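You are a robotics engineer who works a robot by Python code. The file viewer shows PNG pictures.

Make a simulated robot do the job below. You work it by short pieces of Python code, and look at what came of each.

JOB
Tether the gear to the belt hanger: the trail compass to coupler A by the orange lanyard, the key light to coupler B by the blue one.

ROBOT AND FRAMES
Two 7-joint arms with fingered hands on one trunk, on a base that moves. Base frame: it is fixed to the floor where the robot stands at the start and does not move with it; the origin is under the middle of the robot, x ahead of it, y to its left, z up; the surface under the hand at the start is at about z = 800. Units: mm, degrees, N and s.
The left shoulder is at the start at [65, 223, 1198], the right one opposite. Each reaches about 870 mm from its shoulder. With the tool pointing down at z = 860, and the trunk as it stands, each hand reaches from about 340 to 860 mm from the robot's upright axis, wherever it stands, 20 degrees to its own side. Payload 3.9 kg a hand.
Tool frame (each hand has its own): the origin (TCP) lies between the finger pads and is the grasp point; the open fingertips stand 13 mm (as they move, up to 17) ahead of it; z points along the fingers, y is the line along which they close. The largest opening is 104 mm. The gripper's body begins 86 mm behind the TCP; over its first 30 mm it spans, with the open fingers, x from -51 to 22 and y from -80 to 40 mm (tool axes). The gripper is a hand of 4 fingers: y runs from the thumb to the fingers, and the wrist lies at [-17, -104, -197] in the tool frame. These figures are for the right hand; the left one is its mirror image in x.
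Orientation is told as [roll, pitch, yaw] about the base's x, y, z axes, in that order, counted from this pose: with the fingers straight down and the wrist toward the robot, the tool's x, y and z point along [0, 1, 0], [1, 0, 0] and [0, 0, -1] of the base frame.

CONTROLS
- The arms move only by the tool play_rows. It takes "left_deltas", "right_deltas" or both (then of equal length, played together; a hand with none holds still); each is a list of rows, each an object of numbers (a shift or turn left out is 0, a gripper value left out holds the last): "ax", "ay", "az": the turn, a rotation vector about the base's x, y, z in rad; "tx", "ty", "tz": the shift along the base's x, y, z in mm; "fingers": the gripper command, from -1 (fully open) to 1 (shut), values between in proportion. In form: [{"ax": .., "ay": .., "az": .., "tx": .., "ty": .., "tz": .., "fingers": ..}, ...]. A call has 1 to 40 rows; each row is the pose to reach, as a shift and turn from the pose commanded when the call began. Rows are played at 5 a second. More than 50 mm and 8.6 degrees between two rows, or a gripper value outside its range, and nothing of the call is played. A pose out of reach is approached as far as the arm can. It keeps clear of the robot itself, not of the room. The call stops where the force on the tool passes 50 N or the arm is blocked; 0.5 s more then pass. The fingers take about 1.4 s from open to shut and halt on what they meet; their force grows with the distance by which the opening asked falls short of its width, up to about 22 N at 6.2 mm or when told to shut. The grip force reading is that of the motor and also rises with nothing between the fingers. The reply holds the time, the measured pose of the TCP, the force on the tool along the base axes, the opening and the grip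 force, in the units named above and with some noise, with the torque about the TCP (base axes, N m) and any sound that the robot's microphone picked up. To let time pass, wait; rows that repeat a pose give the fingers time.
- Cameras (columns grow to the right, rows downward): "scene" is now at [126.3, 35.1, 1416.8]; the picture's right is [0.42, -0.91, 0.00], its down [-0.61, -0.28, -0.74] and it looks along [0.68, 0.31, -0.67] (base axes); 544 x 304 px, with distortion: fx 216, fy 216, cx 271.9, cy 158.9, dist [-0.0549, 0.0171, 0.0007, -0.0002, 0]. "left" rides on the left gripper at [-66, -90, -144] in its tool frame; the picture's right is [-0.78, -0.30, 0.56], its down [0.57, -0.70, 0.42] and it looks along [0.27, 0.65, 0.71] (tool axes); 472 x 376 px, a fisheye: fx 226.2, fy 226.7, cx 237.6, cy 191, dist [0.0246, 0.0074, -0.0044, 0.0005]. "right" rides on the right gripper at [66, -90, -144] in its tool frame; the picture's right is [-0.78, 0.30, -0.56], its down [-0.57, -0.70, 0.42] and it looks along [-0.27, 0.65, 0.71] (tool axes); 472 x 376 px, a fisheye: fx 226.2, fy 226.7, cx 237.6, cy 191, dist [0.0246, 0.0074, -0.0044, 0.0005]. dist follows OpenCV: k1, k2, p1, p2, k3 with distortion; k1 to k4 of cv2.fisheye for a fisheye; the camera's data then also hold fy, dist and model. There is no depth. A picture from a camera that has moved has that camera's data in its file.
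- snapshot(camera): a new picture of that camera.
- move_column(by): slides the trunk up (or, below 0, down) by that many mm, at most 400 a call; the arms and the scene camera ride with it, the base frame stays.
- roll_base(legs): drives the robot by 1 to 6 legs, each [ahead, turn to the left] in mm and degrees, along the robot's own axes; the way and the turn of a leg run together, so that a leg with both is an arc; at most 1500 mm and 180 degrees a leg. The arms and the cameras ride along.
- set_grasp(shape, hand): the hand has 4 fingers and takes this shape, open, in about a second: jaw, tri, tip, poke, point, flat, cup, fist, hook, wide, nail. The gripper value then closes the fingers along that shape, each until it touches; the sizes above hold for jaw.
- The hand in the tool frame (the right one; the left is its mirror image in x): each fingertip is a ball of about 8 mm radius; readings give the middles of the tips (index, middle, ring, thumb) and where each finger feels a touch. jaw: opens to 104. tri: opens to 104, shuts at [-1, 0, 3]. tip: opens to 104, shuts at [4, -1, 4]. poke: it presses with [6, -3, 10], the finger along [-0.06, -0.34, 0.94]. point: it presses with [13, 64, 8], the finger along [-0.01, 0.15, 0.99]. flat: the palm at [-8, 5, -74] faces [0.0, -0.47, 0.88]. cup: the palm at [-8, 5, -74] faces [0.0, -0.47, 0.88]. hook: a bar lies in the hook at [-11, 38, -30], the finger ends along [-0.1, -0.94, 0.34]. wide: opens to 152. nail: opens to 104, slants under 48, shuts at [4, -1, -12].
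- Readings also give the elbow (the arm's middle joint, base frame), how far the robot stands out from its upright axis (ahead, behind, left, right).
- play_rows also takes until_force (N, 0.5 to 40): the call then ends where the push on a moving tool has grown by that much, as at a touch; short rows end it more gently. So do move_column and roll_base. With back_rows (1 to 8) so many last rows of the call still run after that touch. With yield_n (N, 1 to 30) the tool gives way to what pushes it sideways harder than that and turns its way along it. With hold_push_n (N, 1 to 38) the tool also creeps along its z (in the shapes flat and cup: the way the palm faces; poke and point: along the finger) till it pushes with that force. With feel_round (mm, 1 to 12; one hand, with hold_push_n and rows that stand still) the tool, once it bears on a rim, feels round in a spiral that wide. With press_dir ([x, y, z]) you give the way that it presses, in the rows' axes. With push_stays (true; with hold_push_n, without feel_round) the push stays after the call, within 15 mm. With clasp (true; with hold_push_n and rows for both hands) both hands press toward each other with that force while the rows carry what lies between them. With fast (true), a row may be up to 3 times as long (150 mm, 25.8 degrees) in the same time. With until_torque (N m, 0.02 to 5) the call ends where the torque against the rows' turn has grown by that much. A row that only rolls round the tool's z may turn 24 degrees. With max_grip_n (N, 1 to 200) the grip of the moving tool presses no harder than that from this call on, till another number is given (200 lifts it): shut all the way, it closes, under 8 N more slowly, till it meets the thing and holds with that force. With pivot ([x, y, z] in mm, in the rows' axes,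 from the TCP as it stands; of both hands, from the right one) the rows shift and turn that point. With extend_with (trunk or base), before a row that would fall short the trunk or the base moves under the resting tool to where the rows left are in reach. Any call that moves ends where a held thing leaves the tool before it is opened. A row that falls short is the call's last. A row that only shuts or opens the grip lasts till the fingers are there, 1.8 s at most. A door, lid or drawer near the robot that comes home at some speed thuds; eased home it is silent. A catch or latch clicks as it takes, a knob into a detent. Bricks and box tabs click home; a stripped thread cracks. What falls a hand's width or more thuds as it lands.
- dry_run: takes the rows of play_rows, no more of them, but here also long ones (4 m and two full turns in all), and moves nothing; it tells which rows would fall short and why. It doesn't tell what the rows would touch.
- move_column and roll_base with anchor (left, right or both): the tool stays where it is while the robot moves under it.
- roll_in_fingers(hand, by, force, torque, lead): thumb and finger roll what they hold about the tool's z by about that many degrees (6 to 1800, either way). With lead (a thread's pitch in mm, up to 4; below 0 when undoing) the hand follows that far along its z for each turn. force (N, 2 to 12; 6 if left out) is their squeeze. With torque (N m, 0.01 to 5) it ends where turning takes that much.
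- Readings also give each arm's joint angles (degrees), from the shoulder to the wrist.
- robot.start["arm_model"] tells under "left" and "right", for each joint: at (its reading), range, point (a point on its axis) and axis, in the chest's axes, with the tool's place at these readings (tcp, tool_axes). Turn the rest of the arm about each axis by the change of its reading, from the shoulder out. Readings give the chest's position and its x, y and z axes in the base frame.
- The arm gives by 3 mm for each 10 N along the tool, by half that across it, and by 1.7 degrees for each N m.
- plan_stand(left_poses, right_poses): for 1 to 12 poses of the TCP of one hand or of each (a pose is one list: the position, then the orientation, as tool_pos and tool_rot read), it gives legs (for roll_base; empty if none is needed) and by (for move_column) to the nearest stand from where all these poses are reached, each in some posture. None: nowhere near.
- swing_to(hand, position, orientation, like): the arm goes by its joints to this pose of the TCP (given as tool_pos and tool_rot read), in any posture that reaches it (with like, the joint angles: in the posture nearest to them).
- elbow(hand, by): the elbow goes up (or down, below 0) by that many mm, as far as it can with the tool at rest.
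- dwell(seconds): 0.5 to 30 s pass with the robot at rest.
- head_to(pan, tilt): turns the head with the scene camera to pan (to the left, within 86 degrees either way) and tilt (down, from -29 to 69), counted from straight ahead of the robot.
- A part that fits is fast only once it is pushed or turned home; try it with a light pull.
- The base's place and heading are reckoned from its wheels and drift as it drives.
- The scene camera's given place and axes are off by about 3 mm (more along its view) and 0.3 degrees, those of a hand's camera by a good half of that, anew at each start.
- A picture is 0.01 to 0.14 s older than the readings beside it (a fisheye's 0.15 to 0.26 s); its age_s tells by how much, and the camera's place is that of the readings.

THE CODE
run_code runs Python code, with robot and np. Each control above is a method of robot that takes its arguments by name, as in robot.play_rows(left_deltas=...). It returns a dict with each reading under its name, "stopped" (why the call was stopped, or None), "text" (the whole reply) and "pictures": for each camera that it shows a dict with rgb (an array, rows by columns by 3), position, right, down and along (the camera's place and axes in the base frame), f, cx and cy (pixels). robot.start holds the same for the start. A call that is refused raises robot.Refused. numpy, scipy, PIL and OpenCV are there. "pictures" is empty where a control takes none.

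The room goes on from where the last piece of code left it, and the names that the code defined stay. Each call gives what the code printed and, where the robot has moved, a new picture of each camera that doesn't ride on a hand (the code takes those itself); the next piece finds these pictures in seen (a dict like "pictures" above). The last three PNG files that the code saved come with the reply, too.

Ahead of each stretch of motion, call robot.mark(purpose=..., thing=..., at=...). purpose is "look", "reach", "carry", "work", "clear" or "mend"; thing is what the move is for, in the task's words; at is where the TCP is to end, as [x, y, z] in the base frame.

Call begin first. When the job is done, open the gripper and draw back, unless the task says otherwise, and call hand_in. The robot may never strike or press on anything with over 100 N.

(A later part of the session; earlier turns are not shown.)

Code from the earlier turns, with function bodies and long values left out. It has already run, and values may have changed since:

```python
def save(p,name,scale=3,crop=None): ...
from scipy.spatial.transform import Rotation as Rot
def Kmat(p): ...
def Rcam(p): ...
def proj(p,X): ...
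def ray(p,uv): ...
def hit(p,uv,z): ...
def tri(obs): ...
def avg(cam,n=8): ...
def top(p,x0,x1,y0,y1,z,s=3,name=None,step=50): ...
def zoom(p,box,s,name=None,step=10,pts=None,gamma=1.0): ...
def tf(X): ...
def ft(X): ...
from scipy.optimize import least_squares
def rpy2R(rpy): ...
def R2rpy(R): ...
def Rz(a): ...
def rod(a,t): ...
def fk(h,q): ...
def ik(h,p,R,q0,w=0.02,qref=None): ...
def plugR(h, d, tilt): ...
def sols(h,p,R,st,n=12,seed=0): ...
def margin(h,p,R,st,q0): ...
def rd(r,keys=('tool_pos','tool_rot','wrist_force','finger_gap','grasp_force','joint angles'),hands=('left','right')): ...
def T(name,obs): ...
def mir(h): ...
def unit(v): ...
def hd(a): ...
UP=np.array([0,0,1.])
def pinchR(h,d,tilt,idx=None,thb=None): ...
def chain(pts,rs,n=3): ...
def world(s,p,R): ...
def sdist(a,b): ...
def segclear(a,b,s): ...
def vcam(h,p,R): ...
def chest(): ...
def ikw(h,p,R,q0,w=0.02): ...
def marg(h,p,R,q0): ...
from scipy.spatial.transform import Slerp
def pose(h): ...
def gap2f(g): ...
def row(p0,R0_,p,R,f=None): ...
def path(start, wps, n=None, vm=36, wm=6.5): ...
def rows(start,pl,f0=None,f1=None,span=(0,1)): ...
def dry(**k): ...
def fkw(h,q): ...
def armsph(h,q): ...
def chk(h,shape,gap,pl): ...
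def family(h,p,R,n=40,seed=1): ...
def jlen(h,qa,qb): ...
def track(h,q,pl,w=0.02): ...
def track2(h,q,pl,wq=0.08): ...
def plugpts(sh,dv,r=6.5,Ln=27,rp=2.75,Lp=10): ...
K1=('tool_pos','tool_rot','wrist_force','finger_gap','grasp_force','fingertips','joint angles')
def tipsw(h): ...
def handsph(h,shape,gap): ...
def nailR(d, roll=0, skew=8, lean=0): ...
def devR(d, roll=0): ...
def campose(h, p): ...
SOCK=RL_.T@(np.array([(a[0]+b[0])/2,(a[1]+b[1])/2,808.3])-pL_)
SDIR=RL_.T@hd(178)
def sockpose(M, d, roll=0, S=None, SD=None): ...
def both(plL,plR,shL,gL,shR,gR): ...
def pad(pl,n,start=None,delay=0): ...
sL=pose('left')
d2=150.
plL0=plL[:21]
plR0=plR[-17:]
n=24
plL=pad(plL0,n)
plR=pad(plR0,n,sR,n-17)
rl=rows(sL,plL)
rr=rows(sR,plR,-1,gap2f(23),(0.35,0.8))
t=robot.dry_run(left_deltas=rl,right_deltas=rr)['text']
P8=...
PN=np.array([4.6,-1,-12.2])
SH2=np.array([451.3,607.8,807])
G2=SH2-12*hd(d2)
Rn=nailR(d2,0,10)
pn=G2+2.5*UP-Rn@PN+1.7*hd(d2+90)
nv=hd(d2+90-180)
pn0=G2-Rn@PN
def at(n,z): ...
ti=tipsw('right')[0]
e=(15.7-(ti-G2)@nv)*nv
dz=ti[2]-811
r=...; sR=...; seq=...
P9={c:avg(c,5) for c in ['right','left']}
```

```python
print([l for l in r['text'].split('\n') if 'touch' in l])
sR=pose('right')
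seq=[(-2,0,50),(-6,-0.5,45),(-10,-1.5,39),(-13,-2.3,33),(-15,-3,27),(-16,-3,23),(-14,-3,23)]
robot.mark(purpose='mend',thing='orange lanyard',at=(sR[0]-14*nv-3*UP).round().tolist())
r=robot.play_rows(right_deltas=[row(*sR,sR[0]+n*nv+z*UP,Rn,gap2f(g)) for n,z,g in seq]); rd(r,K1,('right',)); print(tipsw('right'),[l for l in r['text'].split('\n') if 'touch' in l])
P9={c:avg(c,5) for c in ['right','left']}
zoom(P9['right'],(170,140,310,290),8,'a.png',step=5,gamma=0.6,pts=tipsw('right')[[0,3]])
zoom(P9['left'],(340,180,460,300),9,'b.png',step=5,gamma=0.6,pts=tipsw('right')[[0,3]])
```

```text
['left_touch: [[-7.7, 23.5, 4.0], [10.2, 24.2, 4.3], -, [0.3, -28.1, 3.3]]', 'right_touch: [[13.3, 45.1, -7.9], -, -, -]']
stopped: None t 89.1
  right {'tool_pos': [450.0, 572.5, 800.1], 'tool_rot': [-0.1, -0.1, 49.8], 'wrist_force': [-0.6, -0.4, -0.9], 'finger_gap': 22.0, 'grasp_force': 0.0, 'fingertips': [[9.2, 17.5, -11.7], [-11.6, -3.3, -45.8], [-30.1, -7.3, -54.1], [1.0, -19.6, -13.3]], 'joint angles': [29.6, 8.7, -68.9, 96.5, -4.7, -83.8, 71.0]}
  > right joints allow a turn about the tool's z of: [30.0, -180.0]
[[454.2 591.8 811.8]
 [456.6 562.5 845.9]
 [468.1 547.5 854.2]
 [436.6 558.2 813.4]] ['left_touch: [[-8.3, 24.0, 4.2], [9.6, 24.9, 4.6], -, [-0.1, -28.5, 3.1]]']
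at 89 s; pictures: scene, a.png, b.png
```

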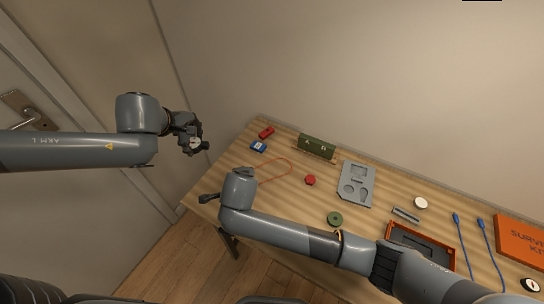

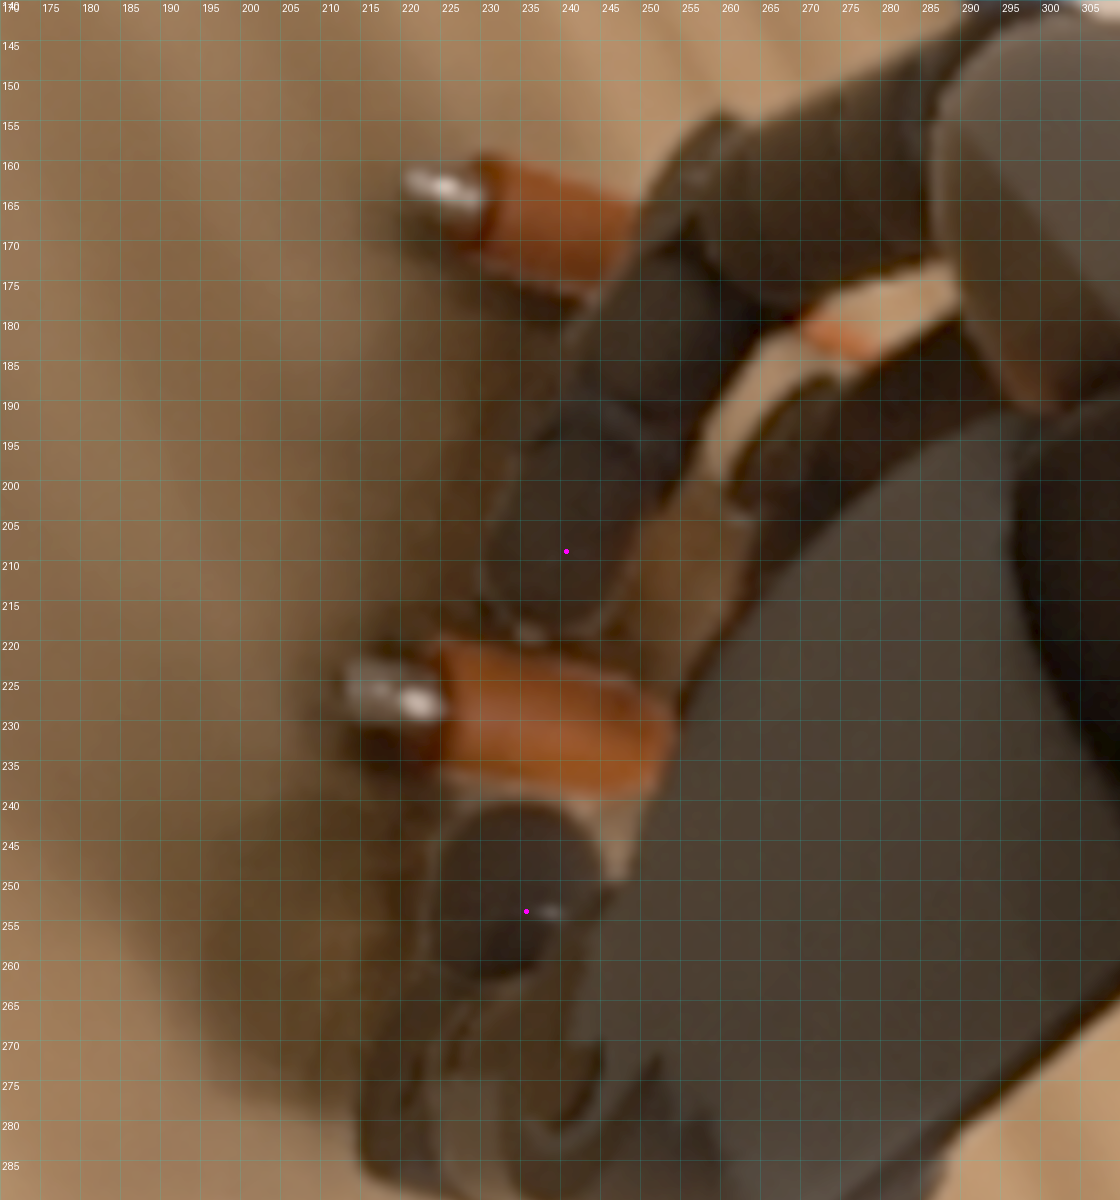

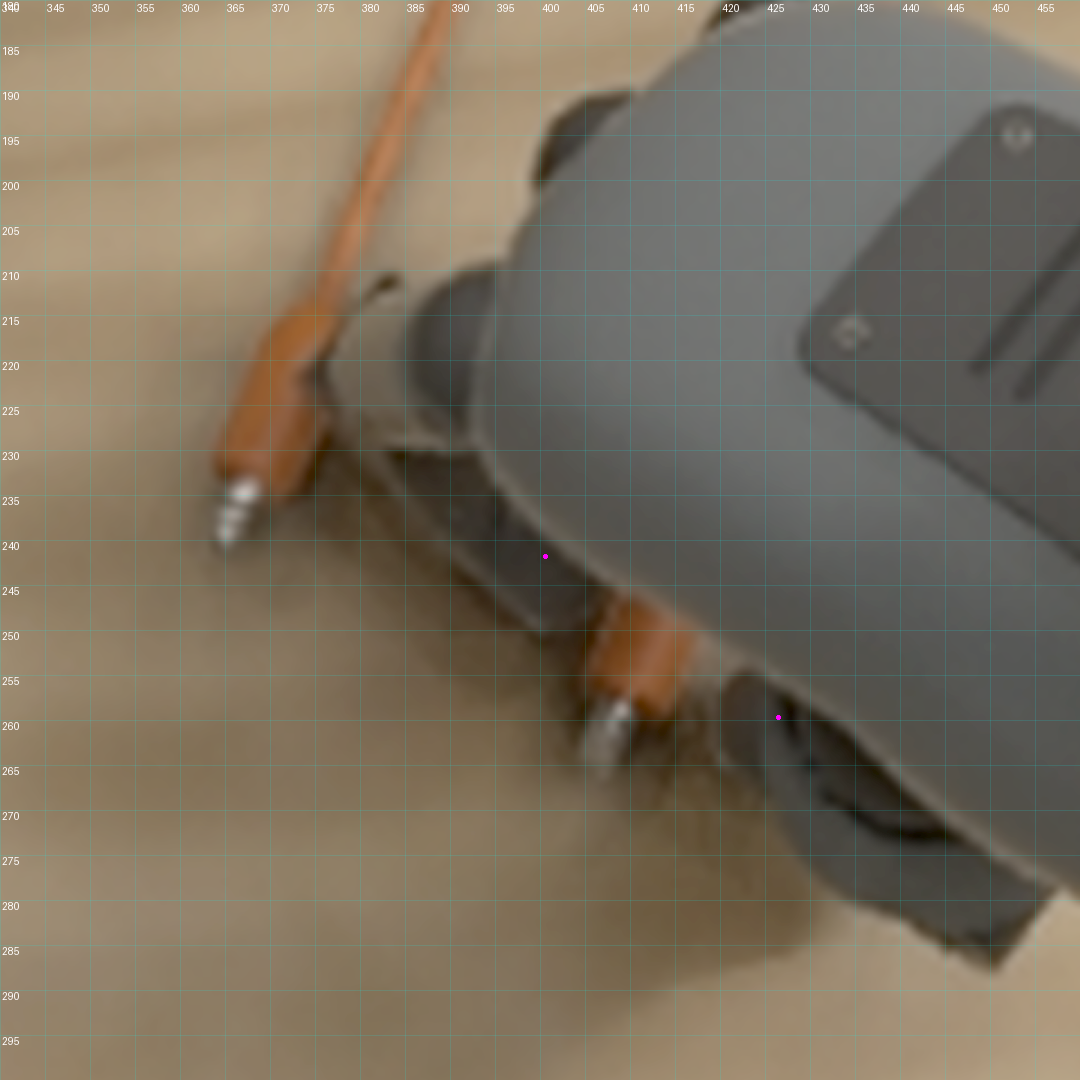

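```python
Rr=P9['right']; L=P9['left']
tp=T('tip',[(Rr,(213.7,225.6)),(L,(406.3,264.5))]); sh=T('sh',[(Rr,(224.3,228.0)),(L,(408.7,256.5))])
for uv in [(213.7,225.6),(224.3,228.0),(245,231.8),(254,233)]: print(hit(Rr,uv,807))
def plugpts(sh,dv,r=6.5,Ln=27,rp=2.75,Lp=9.3,n=14):
    a=unit(np.cross(dv,UP)); b=np.cross(a,dv); t=np.linspace(0,2*np.pi,n,endpoint=False)
    ring=lambda c,r:[c+r*(np.cos(x)*a+np.sin(x)*b) for x in t]
    return np.array(ring(sh,r)+ring(sh-19*dv,r)+ring(sh-Ln*dv,4.0)+ring(sh+Lp*dv,rp))
SH2=hit(Rr,(224.3,228.0),807); d2=np.degrees(np.arctan2(*(SH2-hit(Rr,(245,231.8),807))[[1,0]])); print(SH2,d2)
zoom(Rr,(205,205,265,250),18,'a.png',step=5,gamma=0.6,pts=plugpts(SH2,hd(d2)))
```

```text
tip [429.2 581.6 807.4] [[0.79, 0.71], [-0.58, 0.32]]
sh [439.4 579.6 804.7] [[0.48, 0.45], [-0.37, 0.19]]
[428.9 582.3 807. ]
[437.4 579.5 807. ]
[455.7 574.1 807. ]
[464.4 571.9 807. ]
[437.4 579.5 807. ] 163.67287860482594
at 89 s; pictures: a.png
```

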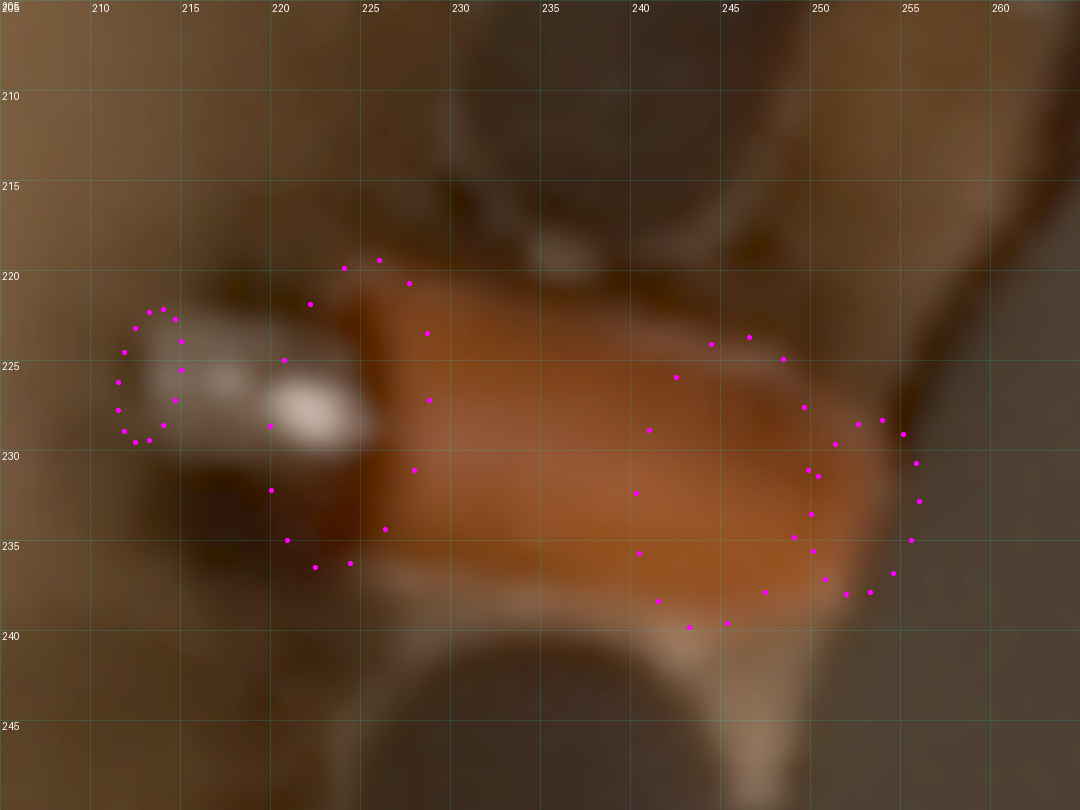

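```python
d2=163.5; SH2=np.array([437.2,579.5,807]); G2=SH2-12*hd(d2); Rn=nailR(d2,0,10); pn=G2+5*UP-Rn@PN
sR=pose('right'); print(pn-sR[0])
robot.mark(purpose='reach',thing='orange lanyard',at=(pn-2*UP).round().tolist())
r=robot.play_rows(right_deltas=rows(sR,path(sR,[(pn,Rn)],n=4))); rd(r,K1,('right',))
sR=pose('right'); e=pn-sR[0]
r=robot.play_rows(right_deltas=[row(*sR,sR[0]+np.r_[e[:2],-z],Rn) for z in (2,4,6,7.5)],until_force=3); rd(r,K1,('right',)); 
def touch(r): print([l for l in r['text'].split('\n') if 'touch' in l or 'mean force' in l])
print(tipsw('right')); touch(r)
```

```text
[ 3.3  2.4 -0.3]
stopped: None t 90.3
  right {'tool_pos': [453.7, 575.1, 799.8], 'tool_rot': [0.2, 0.2, 63.9], 'wrist_force': [-0.3, -0.1, 0.2], 'finger_gap': 22.8, 'grasp_force': 0.2, 'fingertips': [[9.2, 17.5, -11.7], [-11.6, -3.3, -45.8], [-30.1, -7.3, -54.1], [1.0, -19.6, -13.3]], 'joint angles': [31.3, 13.7, -68.3, 99.7, 2.5, -75.4, 59.3]}
  > right joints allow a turn about the tool's z of: [50.0, -160.0]
stopped: stopped in row 4 (right hand): the force on the tool changed by as much as was asked; the commanded pose now lies on the row's line, as far along as the tool got t 91.8
  right {'tool_pos': [452.8, 574.9, 796.3], 'tool_rot': [0.2, 0.2, 63.8], 'wrist_force': [0.5, -0.1, 1.1], 'finger_gap': 22.9, 'grasp_force': 0.1, 'fingertips': [[9.2, 17.5, -11.7], [-11.6, -3.3, -45.8], [-30.1, -7.3, -54.1], [1.0, -19.6, -13.3]], 'joint angles': [31.0, 13.3, -68.6, 98.8, 2.2, -74.8, 59.6]}
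  > right joints allow a turn about the tool's z of: [40.0, -160.0]
  > stopped in row 4 (right hand): the force on the tool changed by as much as was asked; the commanded pose now lies on the row's line, as far along as the tool got
[[452.3 594.7 808. ]
 [462.  566.9 842.1]
 [476.8 555.1 850.3]
 [443.3 557.8 809.7]]
['left_touch: [[-7.7, 24.3, 4.0], [9.8, 23.2, 5.0], -, [0.9, -28.1, 3.0]]', 'right_touch: [-, -, -, [6.2, -15.2, -4.5]]']
at 92 s; pictures: scene
```

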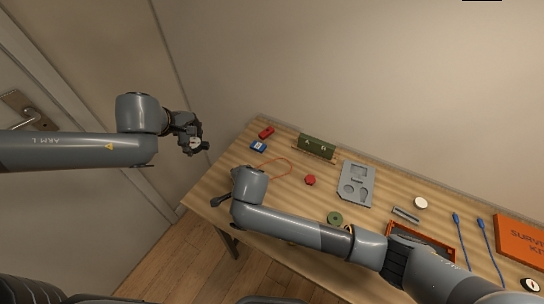

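```python
r=robot.play_rows(right_deltas=[dict(fingers=1)]*4,max_grip_n=5,hold_push_n=3); rd(r,K1,('right',)); touch(r); print(tipsw('right'))
P10={c:avg(c,4) for c in ['right','left']}
zoom(P10['right'],(195,190,275,265),14,'a.png',step=5,gamma=0.6,pts=np.r_[tipsw('right')[[0,3]],plugpts(SH2,hd(d2))])
zoom(P10['left'],(370,220,460,300),12,'b.png',step=5,gamma=0.6,pts=tipsw('right')[[0,3]])
```

```text
stopped: None t 93.5
  right {'tool_pos': [452.8, 575.5, 794.8], 'tool_rot': [0.0, 0.1, 63.4], 'wrist_force': [-0.1, 0.1, 2.7], 'finger_gap': 9.7, 'grasp_force': 5.3, 'fingertips': [[7.8, 8.4, -12.9], [-10.8, -2.9, -53.5], [-30.3, -7.3, -60.9], [0.2, -15.3, -14.8]], 'joint angles': [30.9, 13.2, -68.7, 98.6, 1.7, -74.9, 59.9]}
  > right joints allow a turn about the tool's z of: [40.0, -160.0]
['left_mean force: [-0.02, -0.08, -0.85]', 'left_touch: [[-7.8, 23.5, 4.8], [10.5, 24.4, 3.5], -, [1.7, -28.0, 3.7]]', 'right_mean force: [0.42, 0.06, 2.76]', 'right_touch: [[6.9, 5.9, -10.9], -, -, [1.8, -7.5, -10.7]]']
[[449.6 586.5 807.7]
 [461.2 568.2 848.3]
 [476.7 555.5 855.7]
 [445.8 561.9 809.6]]
at 93 s; pictures: scene, a.png, b.png
```

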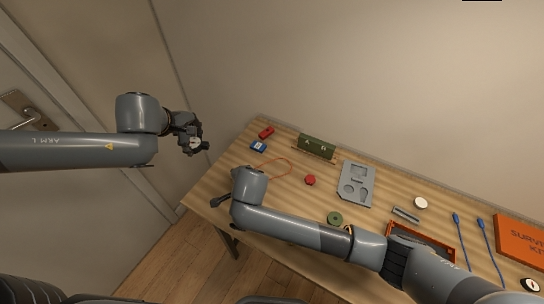

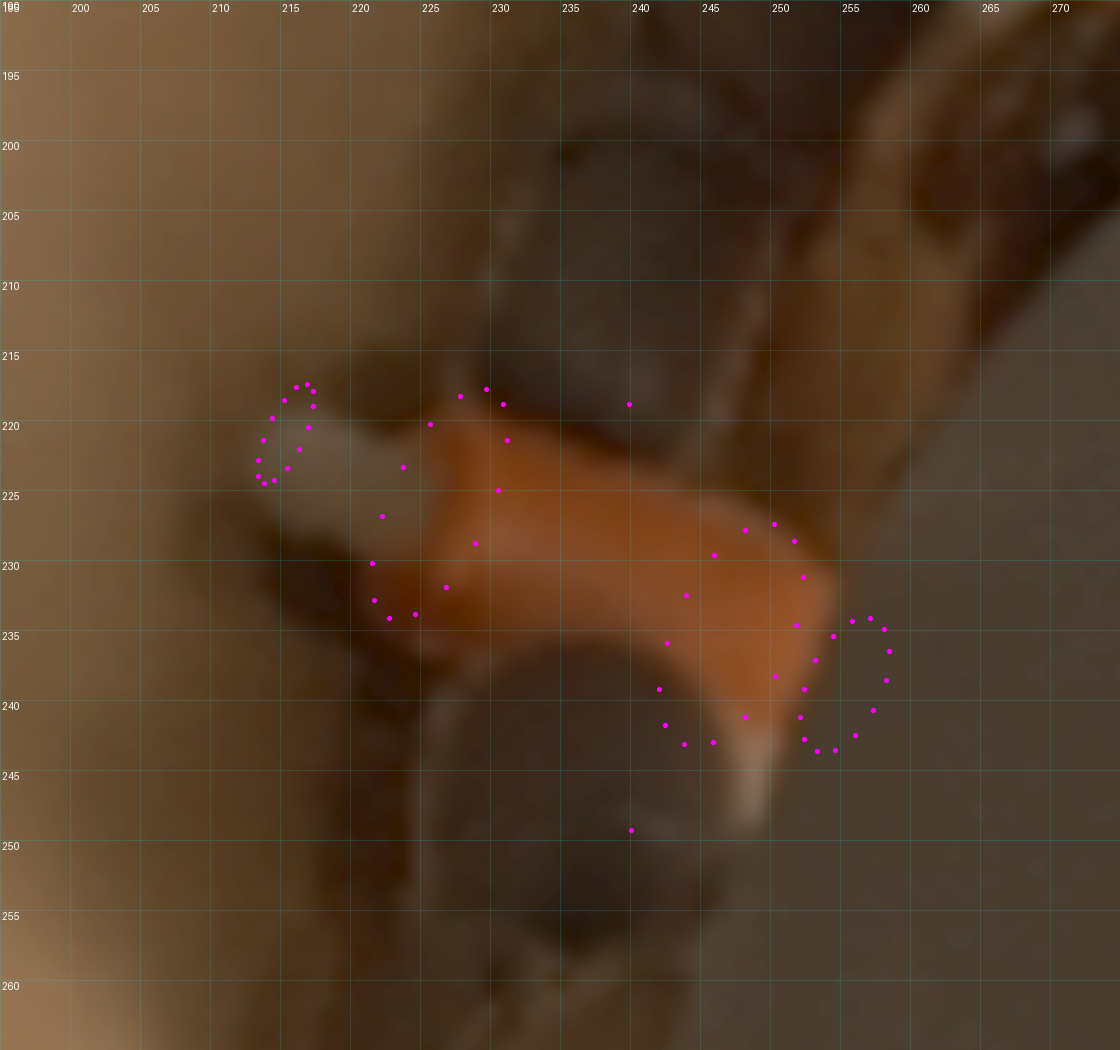

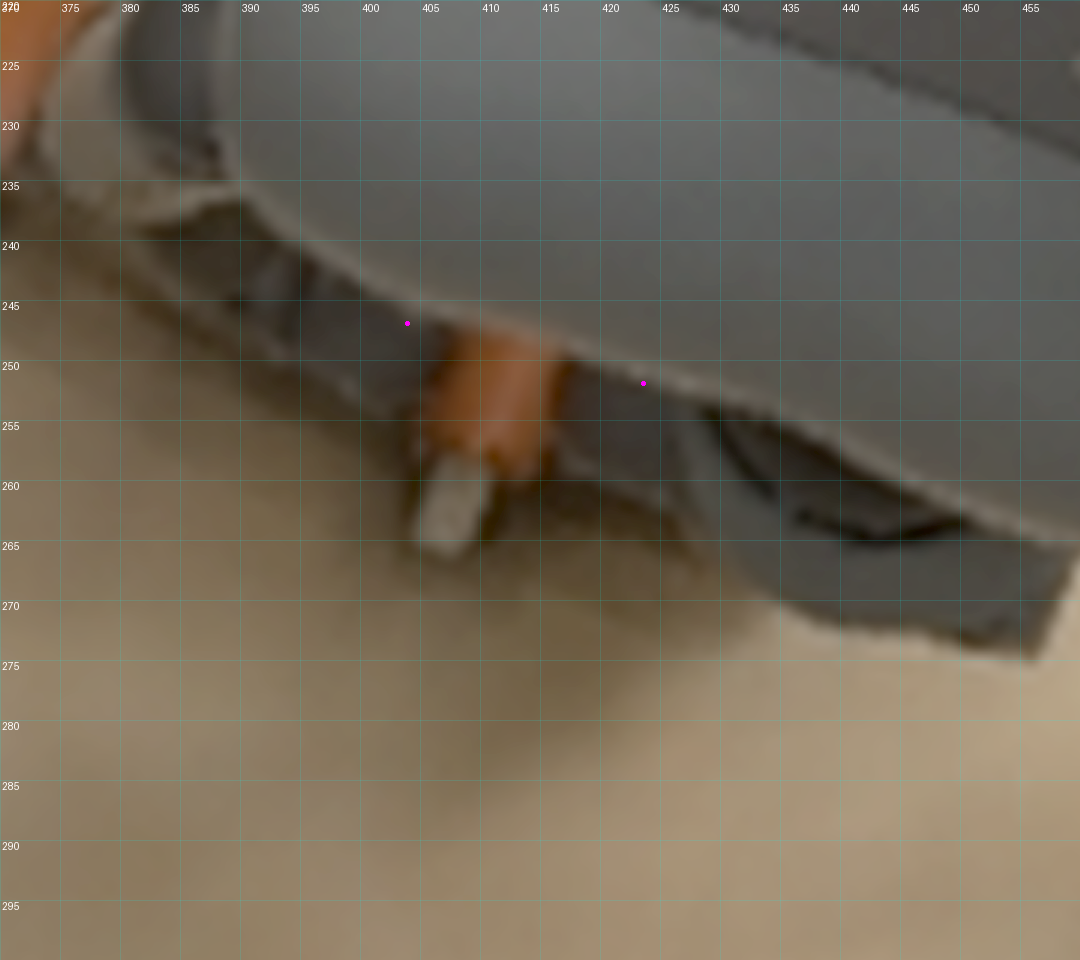

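```python
M=np.array([490,612,890.]); dq=132
robot.mark(purpose='carry',thing='orange lanyard',at=[520,575,880])
r=robot.play_rows(right_deltas=[dict(tz=z) for z in (6,14,22,28)]); rd(r,K1,('right',)); touch(r)
r=robot.play_rows(right_deltas=[dict(tz=z,fingers=1) for z in (4,8,12)],max_grip_n=11); rd(r,K1,('right',)); touch(r)
P11={c:avg(c,4) for c in ['right','left']}
p_,R_=pose('right'); p0_,R0_=np.array([452.8,575.5,794.8]),rpy2R([0,0.1,63.4])
SHt=R0_.T@(np.array([436.7,578.4,807])-p0_); DT=R0_.T@hd(163.5); print(SHt,DT*100)
zoom(P11['right'],(195,190,275,265),14,'a.png',step=5,gamma=0.6,pts=plugpts(p_+R_@SHt,R_@DT))
u,v=proj(P11['left'],p_+R_@SHt)[0]
zoom(P11['left'],(u-40,v-40,u+40,v+30),14,'b.png',step=5,gamma=0.6,pts=plugpts(p_+R_@SHt,R_@DT))
```

```text
stopped: None t 94.7
  right {'tool_pos': [452.6, 574.8, 821.8], 'tool_rot': [0.0, 0.2, 63.4], 'wrist_force': [-1.0, -0.6, 0.3], 'finger_gap': 9.5, 'grasp_force': 5.0, 'fingertips': [[8.0, 9.1, -12.2], [-11.1, -3.0, -55.1], [-30.1, -5.8, -61.9], [0.2, -15.3, -14.8]], 'joint angles': [31.9, 13.0, -66.9, 102.0, 3.1, -78.9, 58.5]}
  > right joints allow a turn about the tool's z of: [50.0, -170.0]
['left_touch: [[-8.2, 24.4, 3.7], [10.1, 24.7, 3.7], -, [0.5, -28.3, 3.3]]', 'right_touch: [[7.2, 4.4, -11.4], -, -, [1.4, -7.8, -12.0]]']
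stopped: None t 95.7
  right {'tool_pos': [453.2, 574.8, 835.0], 'tool_rot': [0.0, 0.1, 63.4], 'wrist_force': [-1.0, 0.4, 0.2], 'finger_gap': 7.2, 'grasp_force': 10.7, 'fingertips': [[8.7, 7.8, -12.2], [-11.2, -2.4, -57.2], [-29.6, -4.2, -64.3], [0.1, -13.7, -13.7]], 'joint angles': [32.4, 12.9, -66.0, 103.4, 3.8, -80.6, 57.8]}
  > right joints allow a turn about the tool's z of: [50.0, -170.0]
['left_touch: [[-8.5, 23.8, 4.5], [10.7, 24.3, 4.0], -, [-0.4, -27.5, 3.3]]', 'right_touch: [[6.2, 3.2, -12.9], -, -, [2.3, -7.9, -12.1]]']
[ 15.7  -4.6 -12.2] [ 98.5 -17.5   0. ]
at 96 s; pictures: scene, a.png, b.png
```

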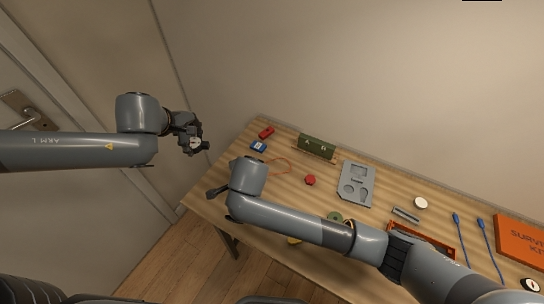

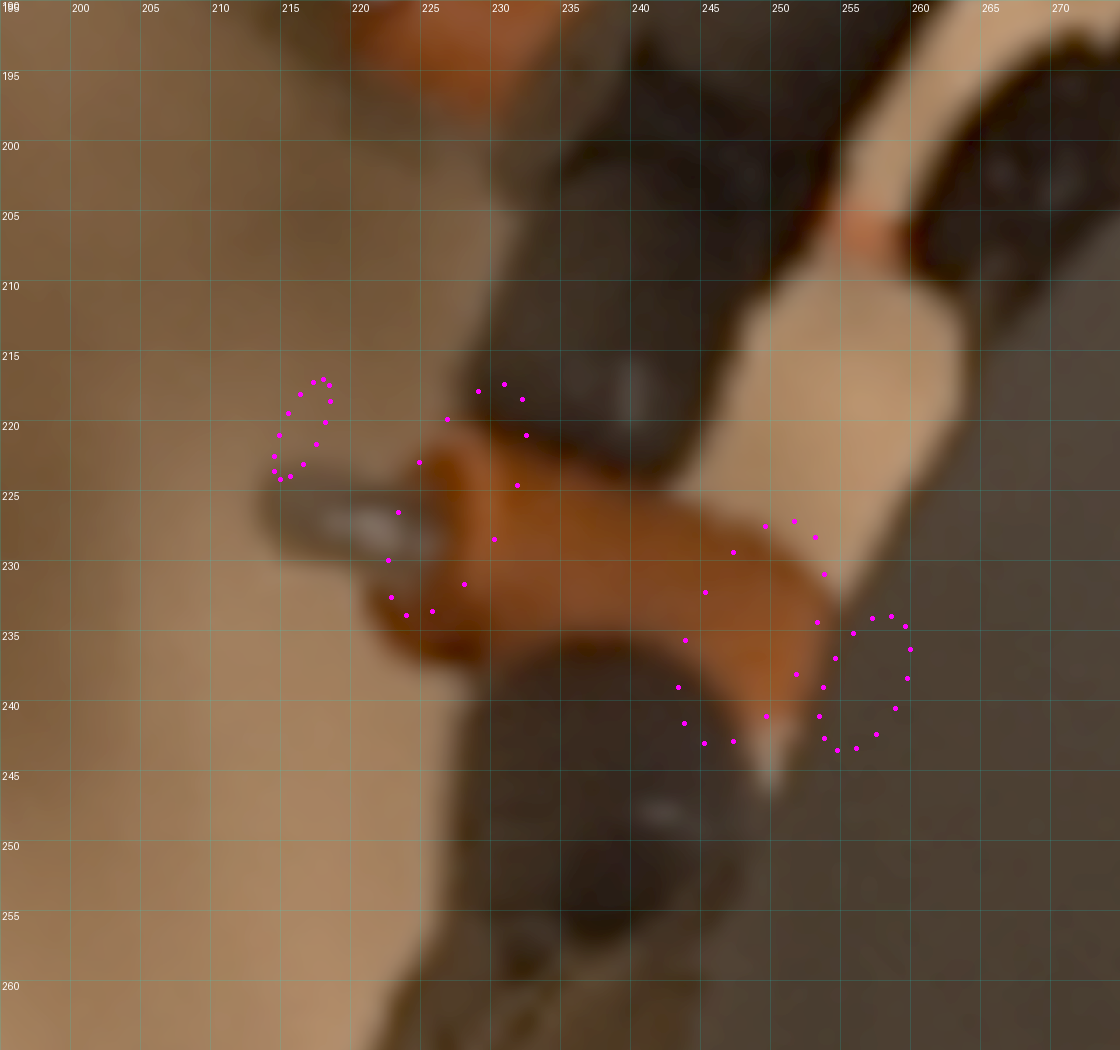

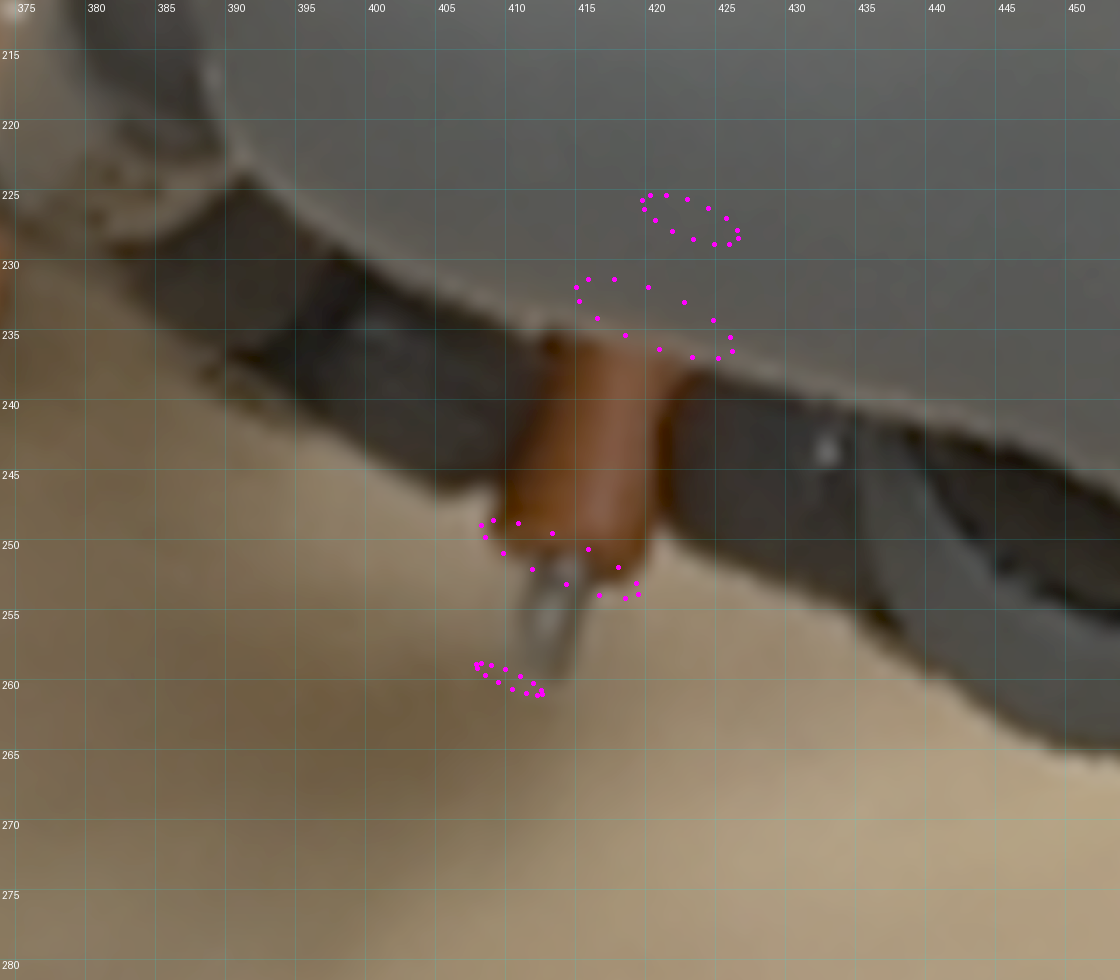

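```python
def axisfit(obs):
    # obs: (picture,[uv on the axis,...]) -> direction of the 3D line
    ns=[]
    for p,uvs in obs:
        rs=np.array([ray(p,uv) for uv in uvs]); ns.append(np.linalg.svd(rs)[2][-1])
    v=np.linalg.svd(np.array(ns))[2][-1]; return v,np.degrees(np.arccos(abs(ns[0]@ns[1])))
Rr,L=P11['right'],P11['left']
tp=T('tip',[(Rr,(215.0,226.5)),(L,(412.4,259.5))]); sh=T('sh',[(Rr,(224.8,229.3)),(L,(414.3,250.3))])
v,ang=axisfit([(Rr,[(215,226.5),(224.8,229.3),(246,235.3)]),(L,[(412.4,259.5),(414.3,250.3),(417.3,237)])]); v*=np.sign(v@(tp-sh)); print(v*100,ang,R_.T@v*100,R_.T@(tp-p_),R_.T@(sh-p_),unit(R_.T@(tp-sh))*100)
```

```text
tip [429.8 577.8 841.9] [[0.16, 0.12], [-0.1, 0.11]]
sh [439.5 577.1 840.2] [[0.58, 0.45], [-0.37, 0.38]]
[-99.1  11.4   6.4] 29.497235016080182 [ 93.8 -34.2  -6.4] [22.3 -7.8 -6.9] [13.3 -4.1 -5.1] [ 91.  -37.5 -17.8]
at 96 s; pictures: none, as the robot has not moved
```

```python
DT=unit([0.938,-0.342,-0.05]); SHt=np.array([4.4,-2.9,-12.4])+12.3*DT
def plugpose(S,dv,roll,SHt_=None,DT_=None):
    # right tool pose that puts the plug's shoulder at S, pointing along dv; roll>0: wrist to the thumb side
    SHt_=SHt if SHt_ is None else SHt_; x=unit(DT if DT_ is None else DT_)
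    z=unit(UP-x*x[2]); F=np.array([x,np.cross(z,x),z]).T
    dv=unit(dv); zz=unit(-UP+dv*dv[2]); W=np.array([dv,np.cross(zz,dv),zz]).T
    R=rod(-dv,np.radians(roll))@W@F.T
    return S-R@SHt_,R
dv=hd(dq)
p1,R1=plugpose(M-29*dv,dv,45); p2,R2=sockpose(M,dq)
print(p1,R2rpy(R1),p1+R1@[-17,-104,-197],p2,R2rpy(R2))
sL=pose('left'); sR=pose('right')
plR=path(sR,[(p1+[8,-14,-8],Slerp([0,1],Rot.from_matrix([sR[1],R1]))(0.8).as_matrix()),(p1,R1)],vm=20,wm=5.5); plL=path(sL,[(p2+45*dv+6*UP,R2),(p2,R2)],vm=16)
n=len(plR)+3; plR=pad(plR,n); plL=pad(plL,n,sL,n-len(plL))
both(plL,plR,'tri',50,'nail',10)
pe,Re=plugpose(M+2*dv,dv,45); print('seated gap',sdist(world(handsph('left','tri',50),p2,R2),world(handsph('right','nail',10),pe,Re)))
rl=rows(sL,plL); rr=rows(sR,plR)
t=robot.dry_run(left_deltas=rl,right_deltas=rr)['text']; print(n,t[:200])
```

```text
[528.5 583.4 882.3] [ 16.5 -42.6  14.3] [351.5 463.7 947.5] [460.3 642.1 896.7] [ 0.   0.  42.4]
hand gap [74, 81, 91, 100, 107, 113, 117, 122, 118, 109, 97, 83, 72, 65, 60, 50, 45]
[  70.1   78.6  -97.3  132.5   28.3  -58.1   95.     0.    62.1  681.8 1224. ] 
 [ 21.5   4.1 -68.1  84.  -60.2 -86.1 104.4   0.  472.2 143.4 930.3]
seated gap 17.150417152629892
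17 every row is in reach
left fingertips at the last pose, as now bent (base frame): [[489.0, 655.0, 892.0], [474.0, 669.0, 892.0], [437.0, 661.0, 960.0], [436.0, 618.0, 893.0]]
right fingertips at the l
at 96 s; pictures: scene
```

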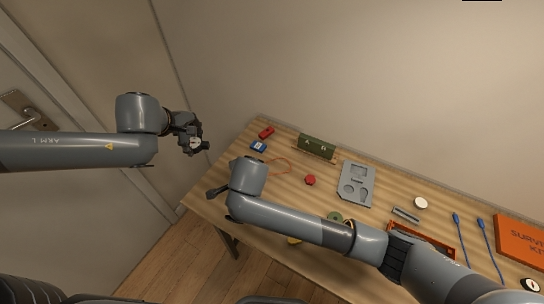

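```python
robot.mark(purpose='carry',thing='orange lanyard to the trail compass',at=p1.round().tolist())
r=robot.play_rows(left_deltas=rl,right_deltas=rr); rd(r,K1); touch(r); print(p1,R2rpy(R1),p2,R2rpy(R2))
def blockpts(m,sd,upv,w=16.5,h=16,Ln=18):
    a=unit(np.cross(sd,upv)); b=np.cross(a,sd); o=[m+sx*w/2*a+sy*h/2*b-k*Ln*sd for sx in(-1,1) for sy in(-1,1) for k in (0,1)]
    t=np.linspace(0,2*np.pi,10,endpoint=False); return np.array(o+[m+3*(np.cos(x)*a+np.sin(x)*b) for x in t])
def look2(n=6,half=45,s=13,**kw):
    global PP
    PP={c:avg(c,n) for c in ['right','left']}
    p_,R_=pose('right'); pl_,Rl_=pose('left'); m=pl_+Rl_@SOCK
    pts=np.r_[plugpts(p_+R_@SHt,R_@DT),blockpts(m,Rl_@SDIR,-Rl_[:,2],**kw)]
    for c,f in (('right','a.png'),('left','b.png')):
        u,v=proj(PP[c],(m+p_+R_@SHt)/2)[0].round(); zoom(PP[c],(u-half,v-half*0.8,u+half,v+half*0.8),s,f,step=5,gamma=0.55,pts=pts)
look2()
```

```text
stopped: None t 99.7
  left {'tool_pos': [461.1, 641.3, 895.6], 'tool_rot': [0.1, 0.0, 42.6], 'wrist_force': [-0.2, -0.2, -1.5], 'finger_gap': 44.1, 'grasp_force': 13.3, 'fingertips': [[-8.2, 29.7, 4.4], [10.7, 28.7, 4.5], [30.0, -4.0, -64.0], [-0.1, -33.9, 2.5]], 'joint angles': [83.7, 77.3, -112.2, 132.1, 27.8, -54.4, 101.7]}
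  right {'tool_pos': [529.2, 583.0, 880.7], 'tool_rot': [16.1, -42.4, 14.6], 'wrist_force': [-0.2, -0.4, -0.4], 'finger_gap': 6.2, 'grasp_force': 11.1, 'fingertips': [[8.7, 7.8, -12.2], [-11.2, -2.4, -57.2], [-29.6, -4.2, -64.3], [0.5, -13.6, -13.0]], 'joint angles': [26.3, 6.6, -72.5, 84.6, -54.3, -90.1, 106.9]}
  > left joints allow a turn about the tool's z of: [50.0, -90.0]
  > right joints allow a turn about the tool's z of: [20.0, -160.0]
['left_touch: [[-8.2, 24.4, 3.6], [10.0, 23.7, 4.7], -, [0.1, -28.8, 3.8]]', 'right_touch: [[6.8, 3.5, -11.7], -, -, [1.9, -8.7, -12.6]]']
[528.5 583.4 882.3] [ 16.5 -42.6  14.3] [460.3 642.1 896.7] [ 0.   0.  42.4]
at 100 s; pictures: scene, a.png, b.png
```

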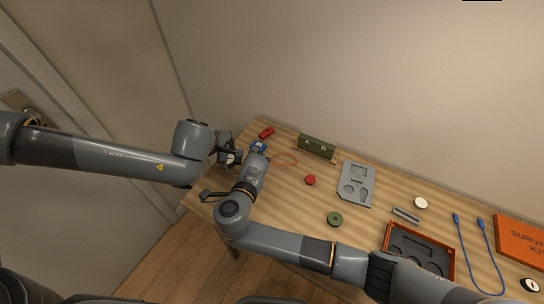

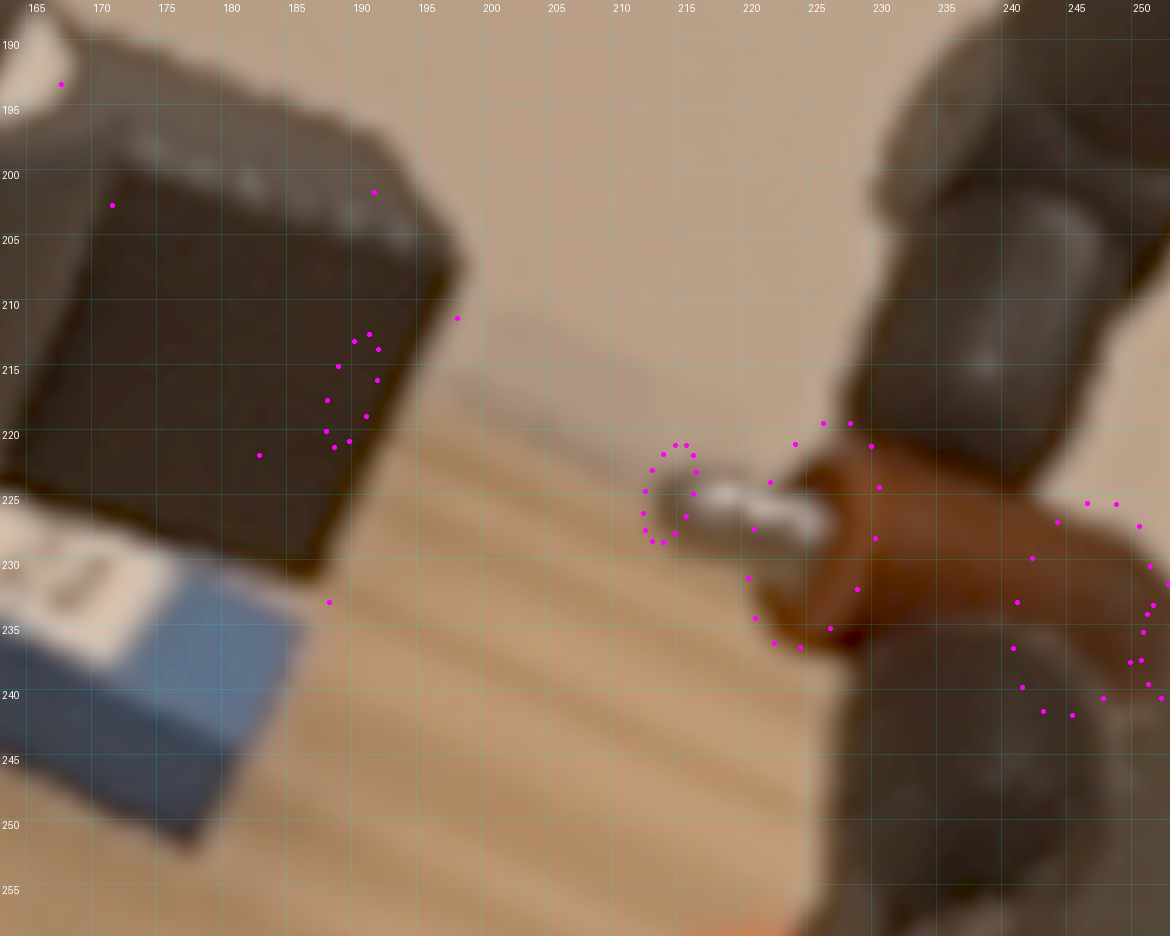

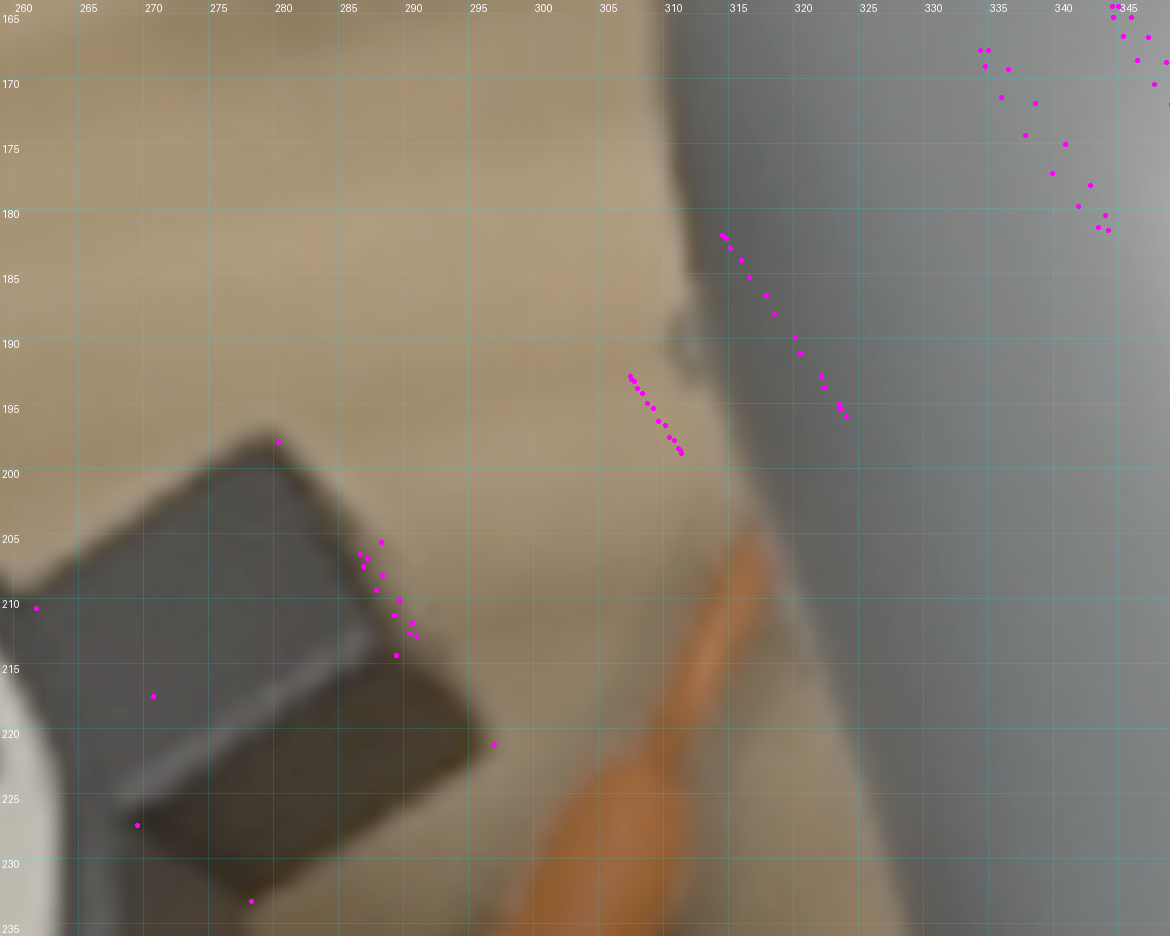

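```python
pl_,Rl_=pose('left'); p_,R_=pose('right')
def fitblock(p,corners,m0,sd,upv,w,h,prior=0.05):
    a=unit(np.cross(sd,upv)); b=np.cross(a,sd)
    if a@(p['position']-m0)<0: a=-a
    def f(x): return np.r_[np.concatenate([proj(p,m0+x+s[0]*w/2*a+s[1]*h/2*b)[0]-uv for s,uv in corners]),prior*x]
    s=least_squares(f,np.zeros(3)); return m0+s.x,s.fun
m0=pl_+Rl_@SOCK+UP; sd=Rl_@SDIR
cL=[((-1,1),(279.5,197)),((1,1),(288,213.5)),((1,-1),(296.5,221.5))]
cR=[((-1,1),(192,197)),((1,1),(199,206.7)),((1,-1),(187.3,232))]
mL,eL=fitblock(PP['left'],cL,m0,sd,UP,16.6,17.6,0.3); mR,eR=fitblock(PP['right'],cR,m0,sd,UP,16.6,17.6,0.3); print(m0,mL,eL,mR,eR)
def miss(obs,ax):
    # obs: (picture, pin uv, a point on the socket's axis as that camera sees it); pin's offset from the axis
    e1=unit(np.cross(UP,ax)); e2=np.cross(ax,e1); A=[];b=[]
    for p,uv,m in obs:
        v=ray(p,uv); n=unit(np.cross(v,ax)); A.append([n@e1,n@e2]); b.append(n@(p['position']-m))
    print('n',np.round(A,2).tolist(),'b',np.round(b,2)); x=np.linalg.lstsq(np.array(A),np.array(b),rcond=None)[0]; return x,x[0]*e1+x[1]*e2
print(miss([(PP['left'],(311.8,190.7),mL),(PP['right'],(215.2,226.3),mR)],-sd))
print(miss([(PP['right'],(224.8,228.9),mR)],-sd),miss([(PP['right'],(246,234.3),mR)],-sd))
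zoom(P8['right'],(225,20,280,70),18,'a.png',step=5,gamma=0.5)
zoom(PP['left'],(298,178,328,203),30,'b.png',step=5,gamma=0.8)
```

```text
[490.9 611.3 889.8] [490.8 611.6 889.8] [-0.4  0.1  0.2  0.1  0.1 -0.2 -0.   0.1  0. ] [489.2 611.7 891.2] [ 0.1  0.5 -0.4  0.2  0.3 -0.6 -0.5  0.1  0.4]
n [[-0.86, 0.52], [-0.34, 0.94]] b [ 1.5 -3. ]
(array([-4.7, -5. ]), array([ 3.5,  3.2, -5. ]))
n [[-0.34, 0.94]] b [-3.]
n [[-0.34, 0.94]] b [-2.6]
(array([ 1. , -2.8]), array([-0.7, -0.7, -2.8])) (array([ 0.9, -2.4]), array([-0.6, -0.6, -2.4]))
at 100 s; pictures: a.png, b.png
```

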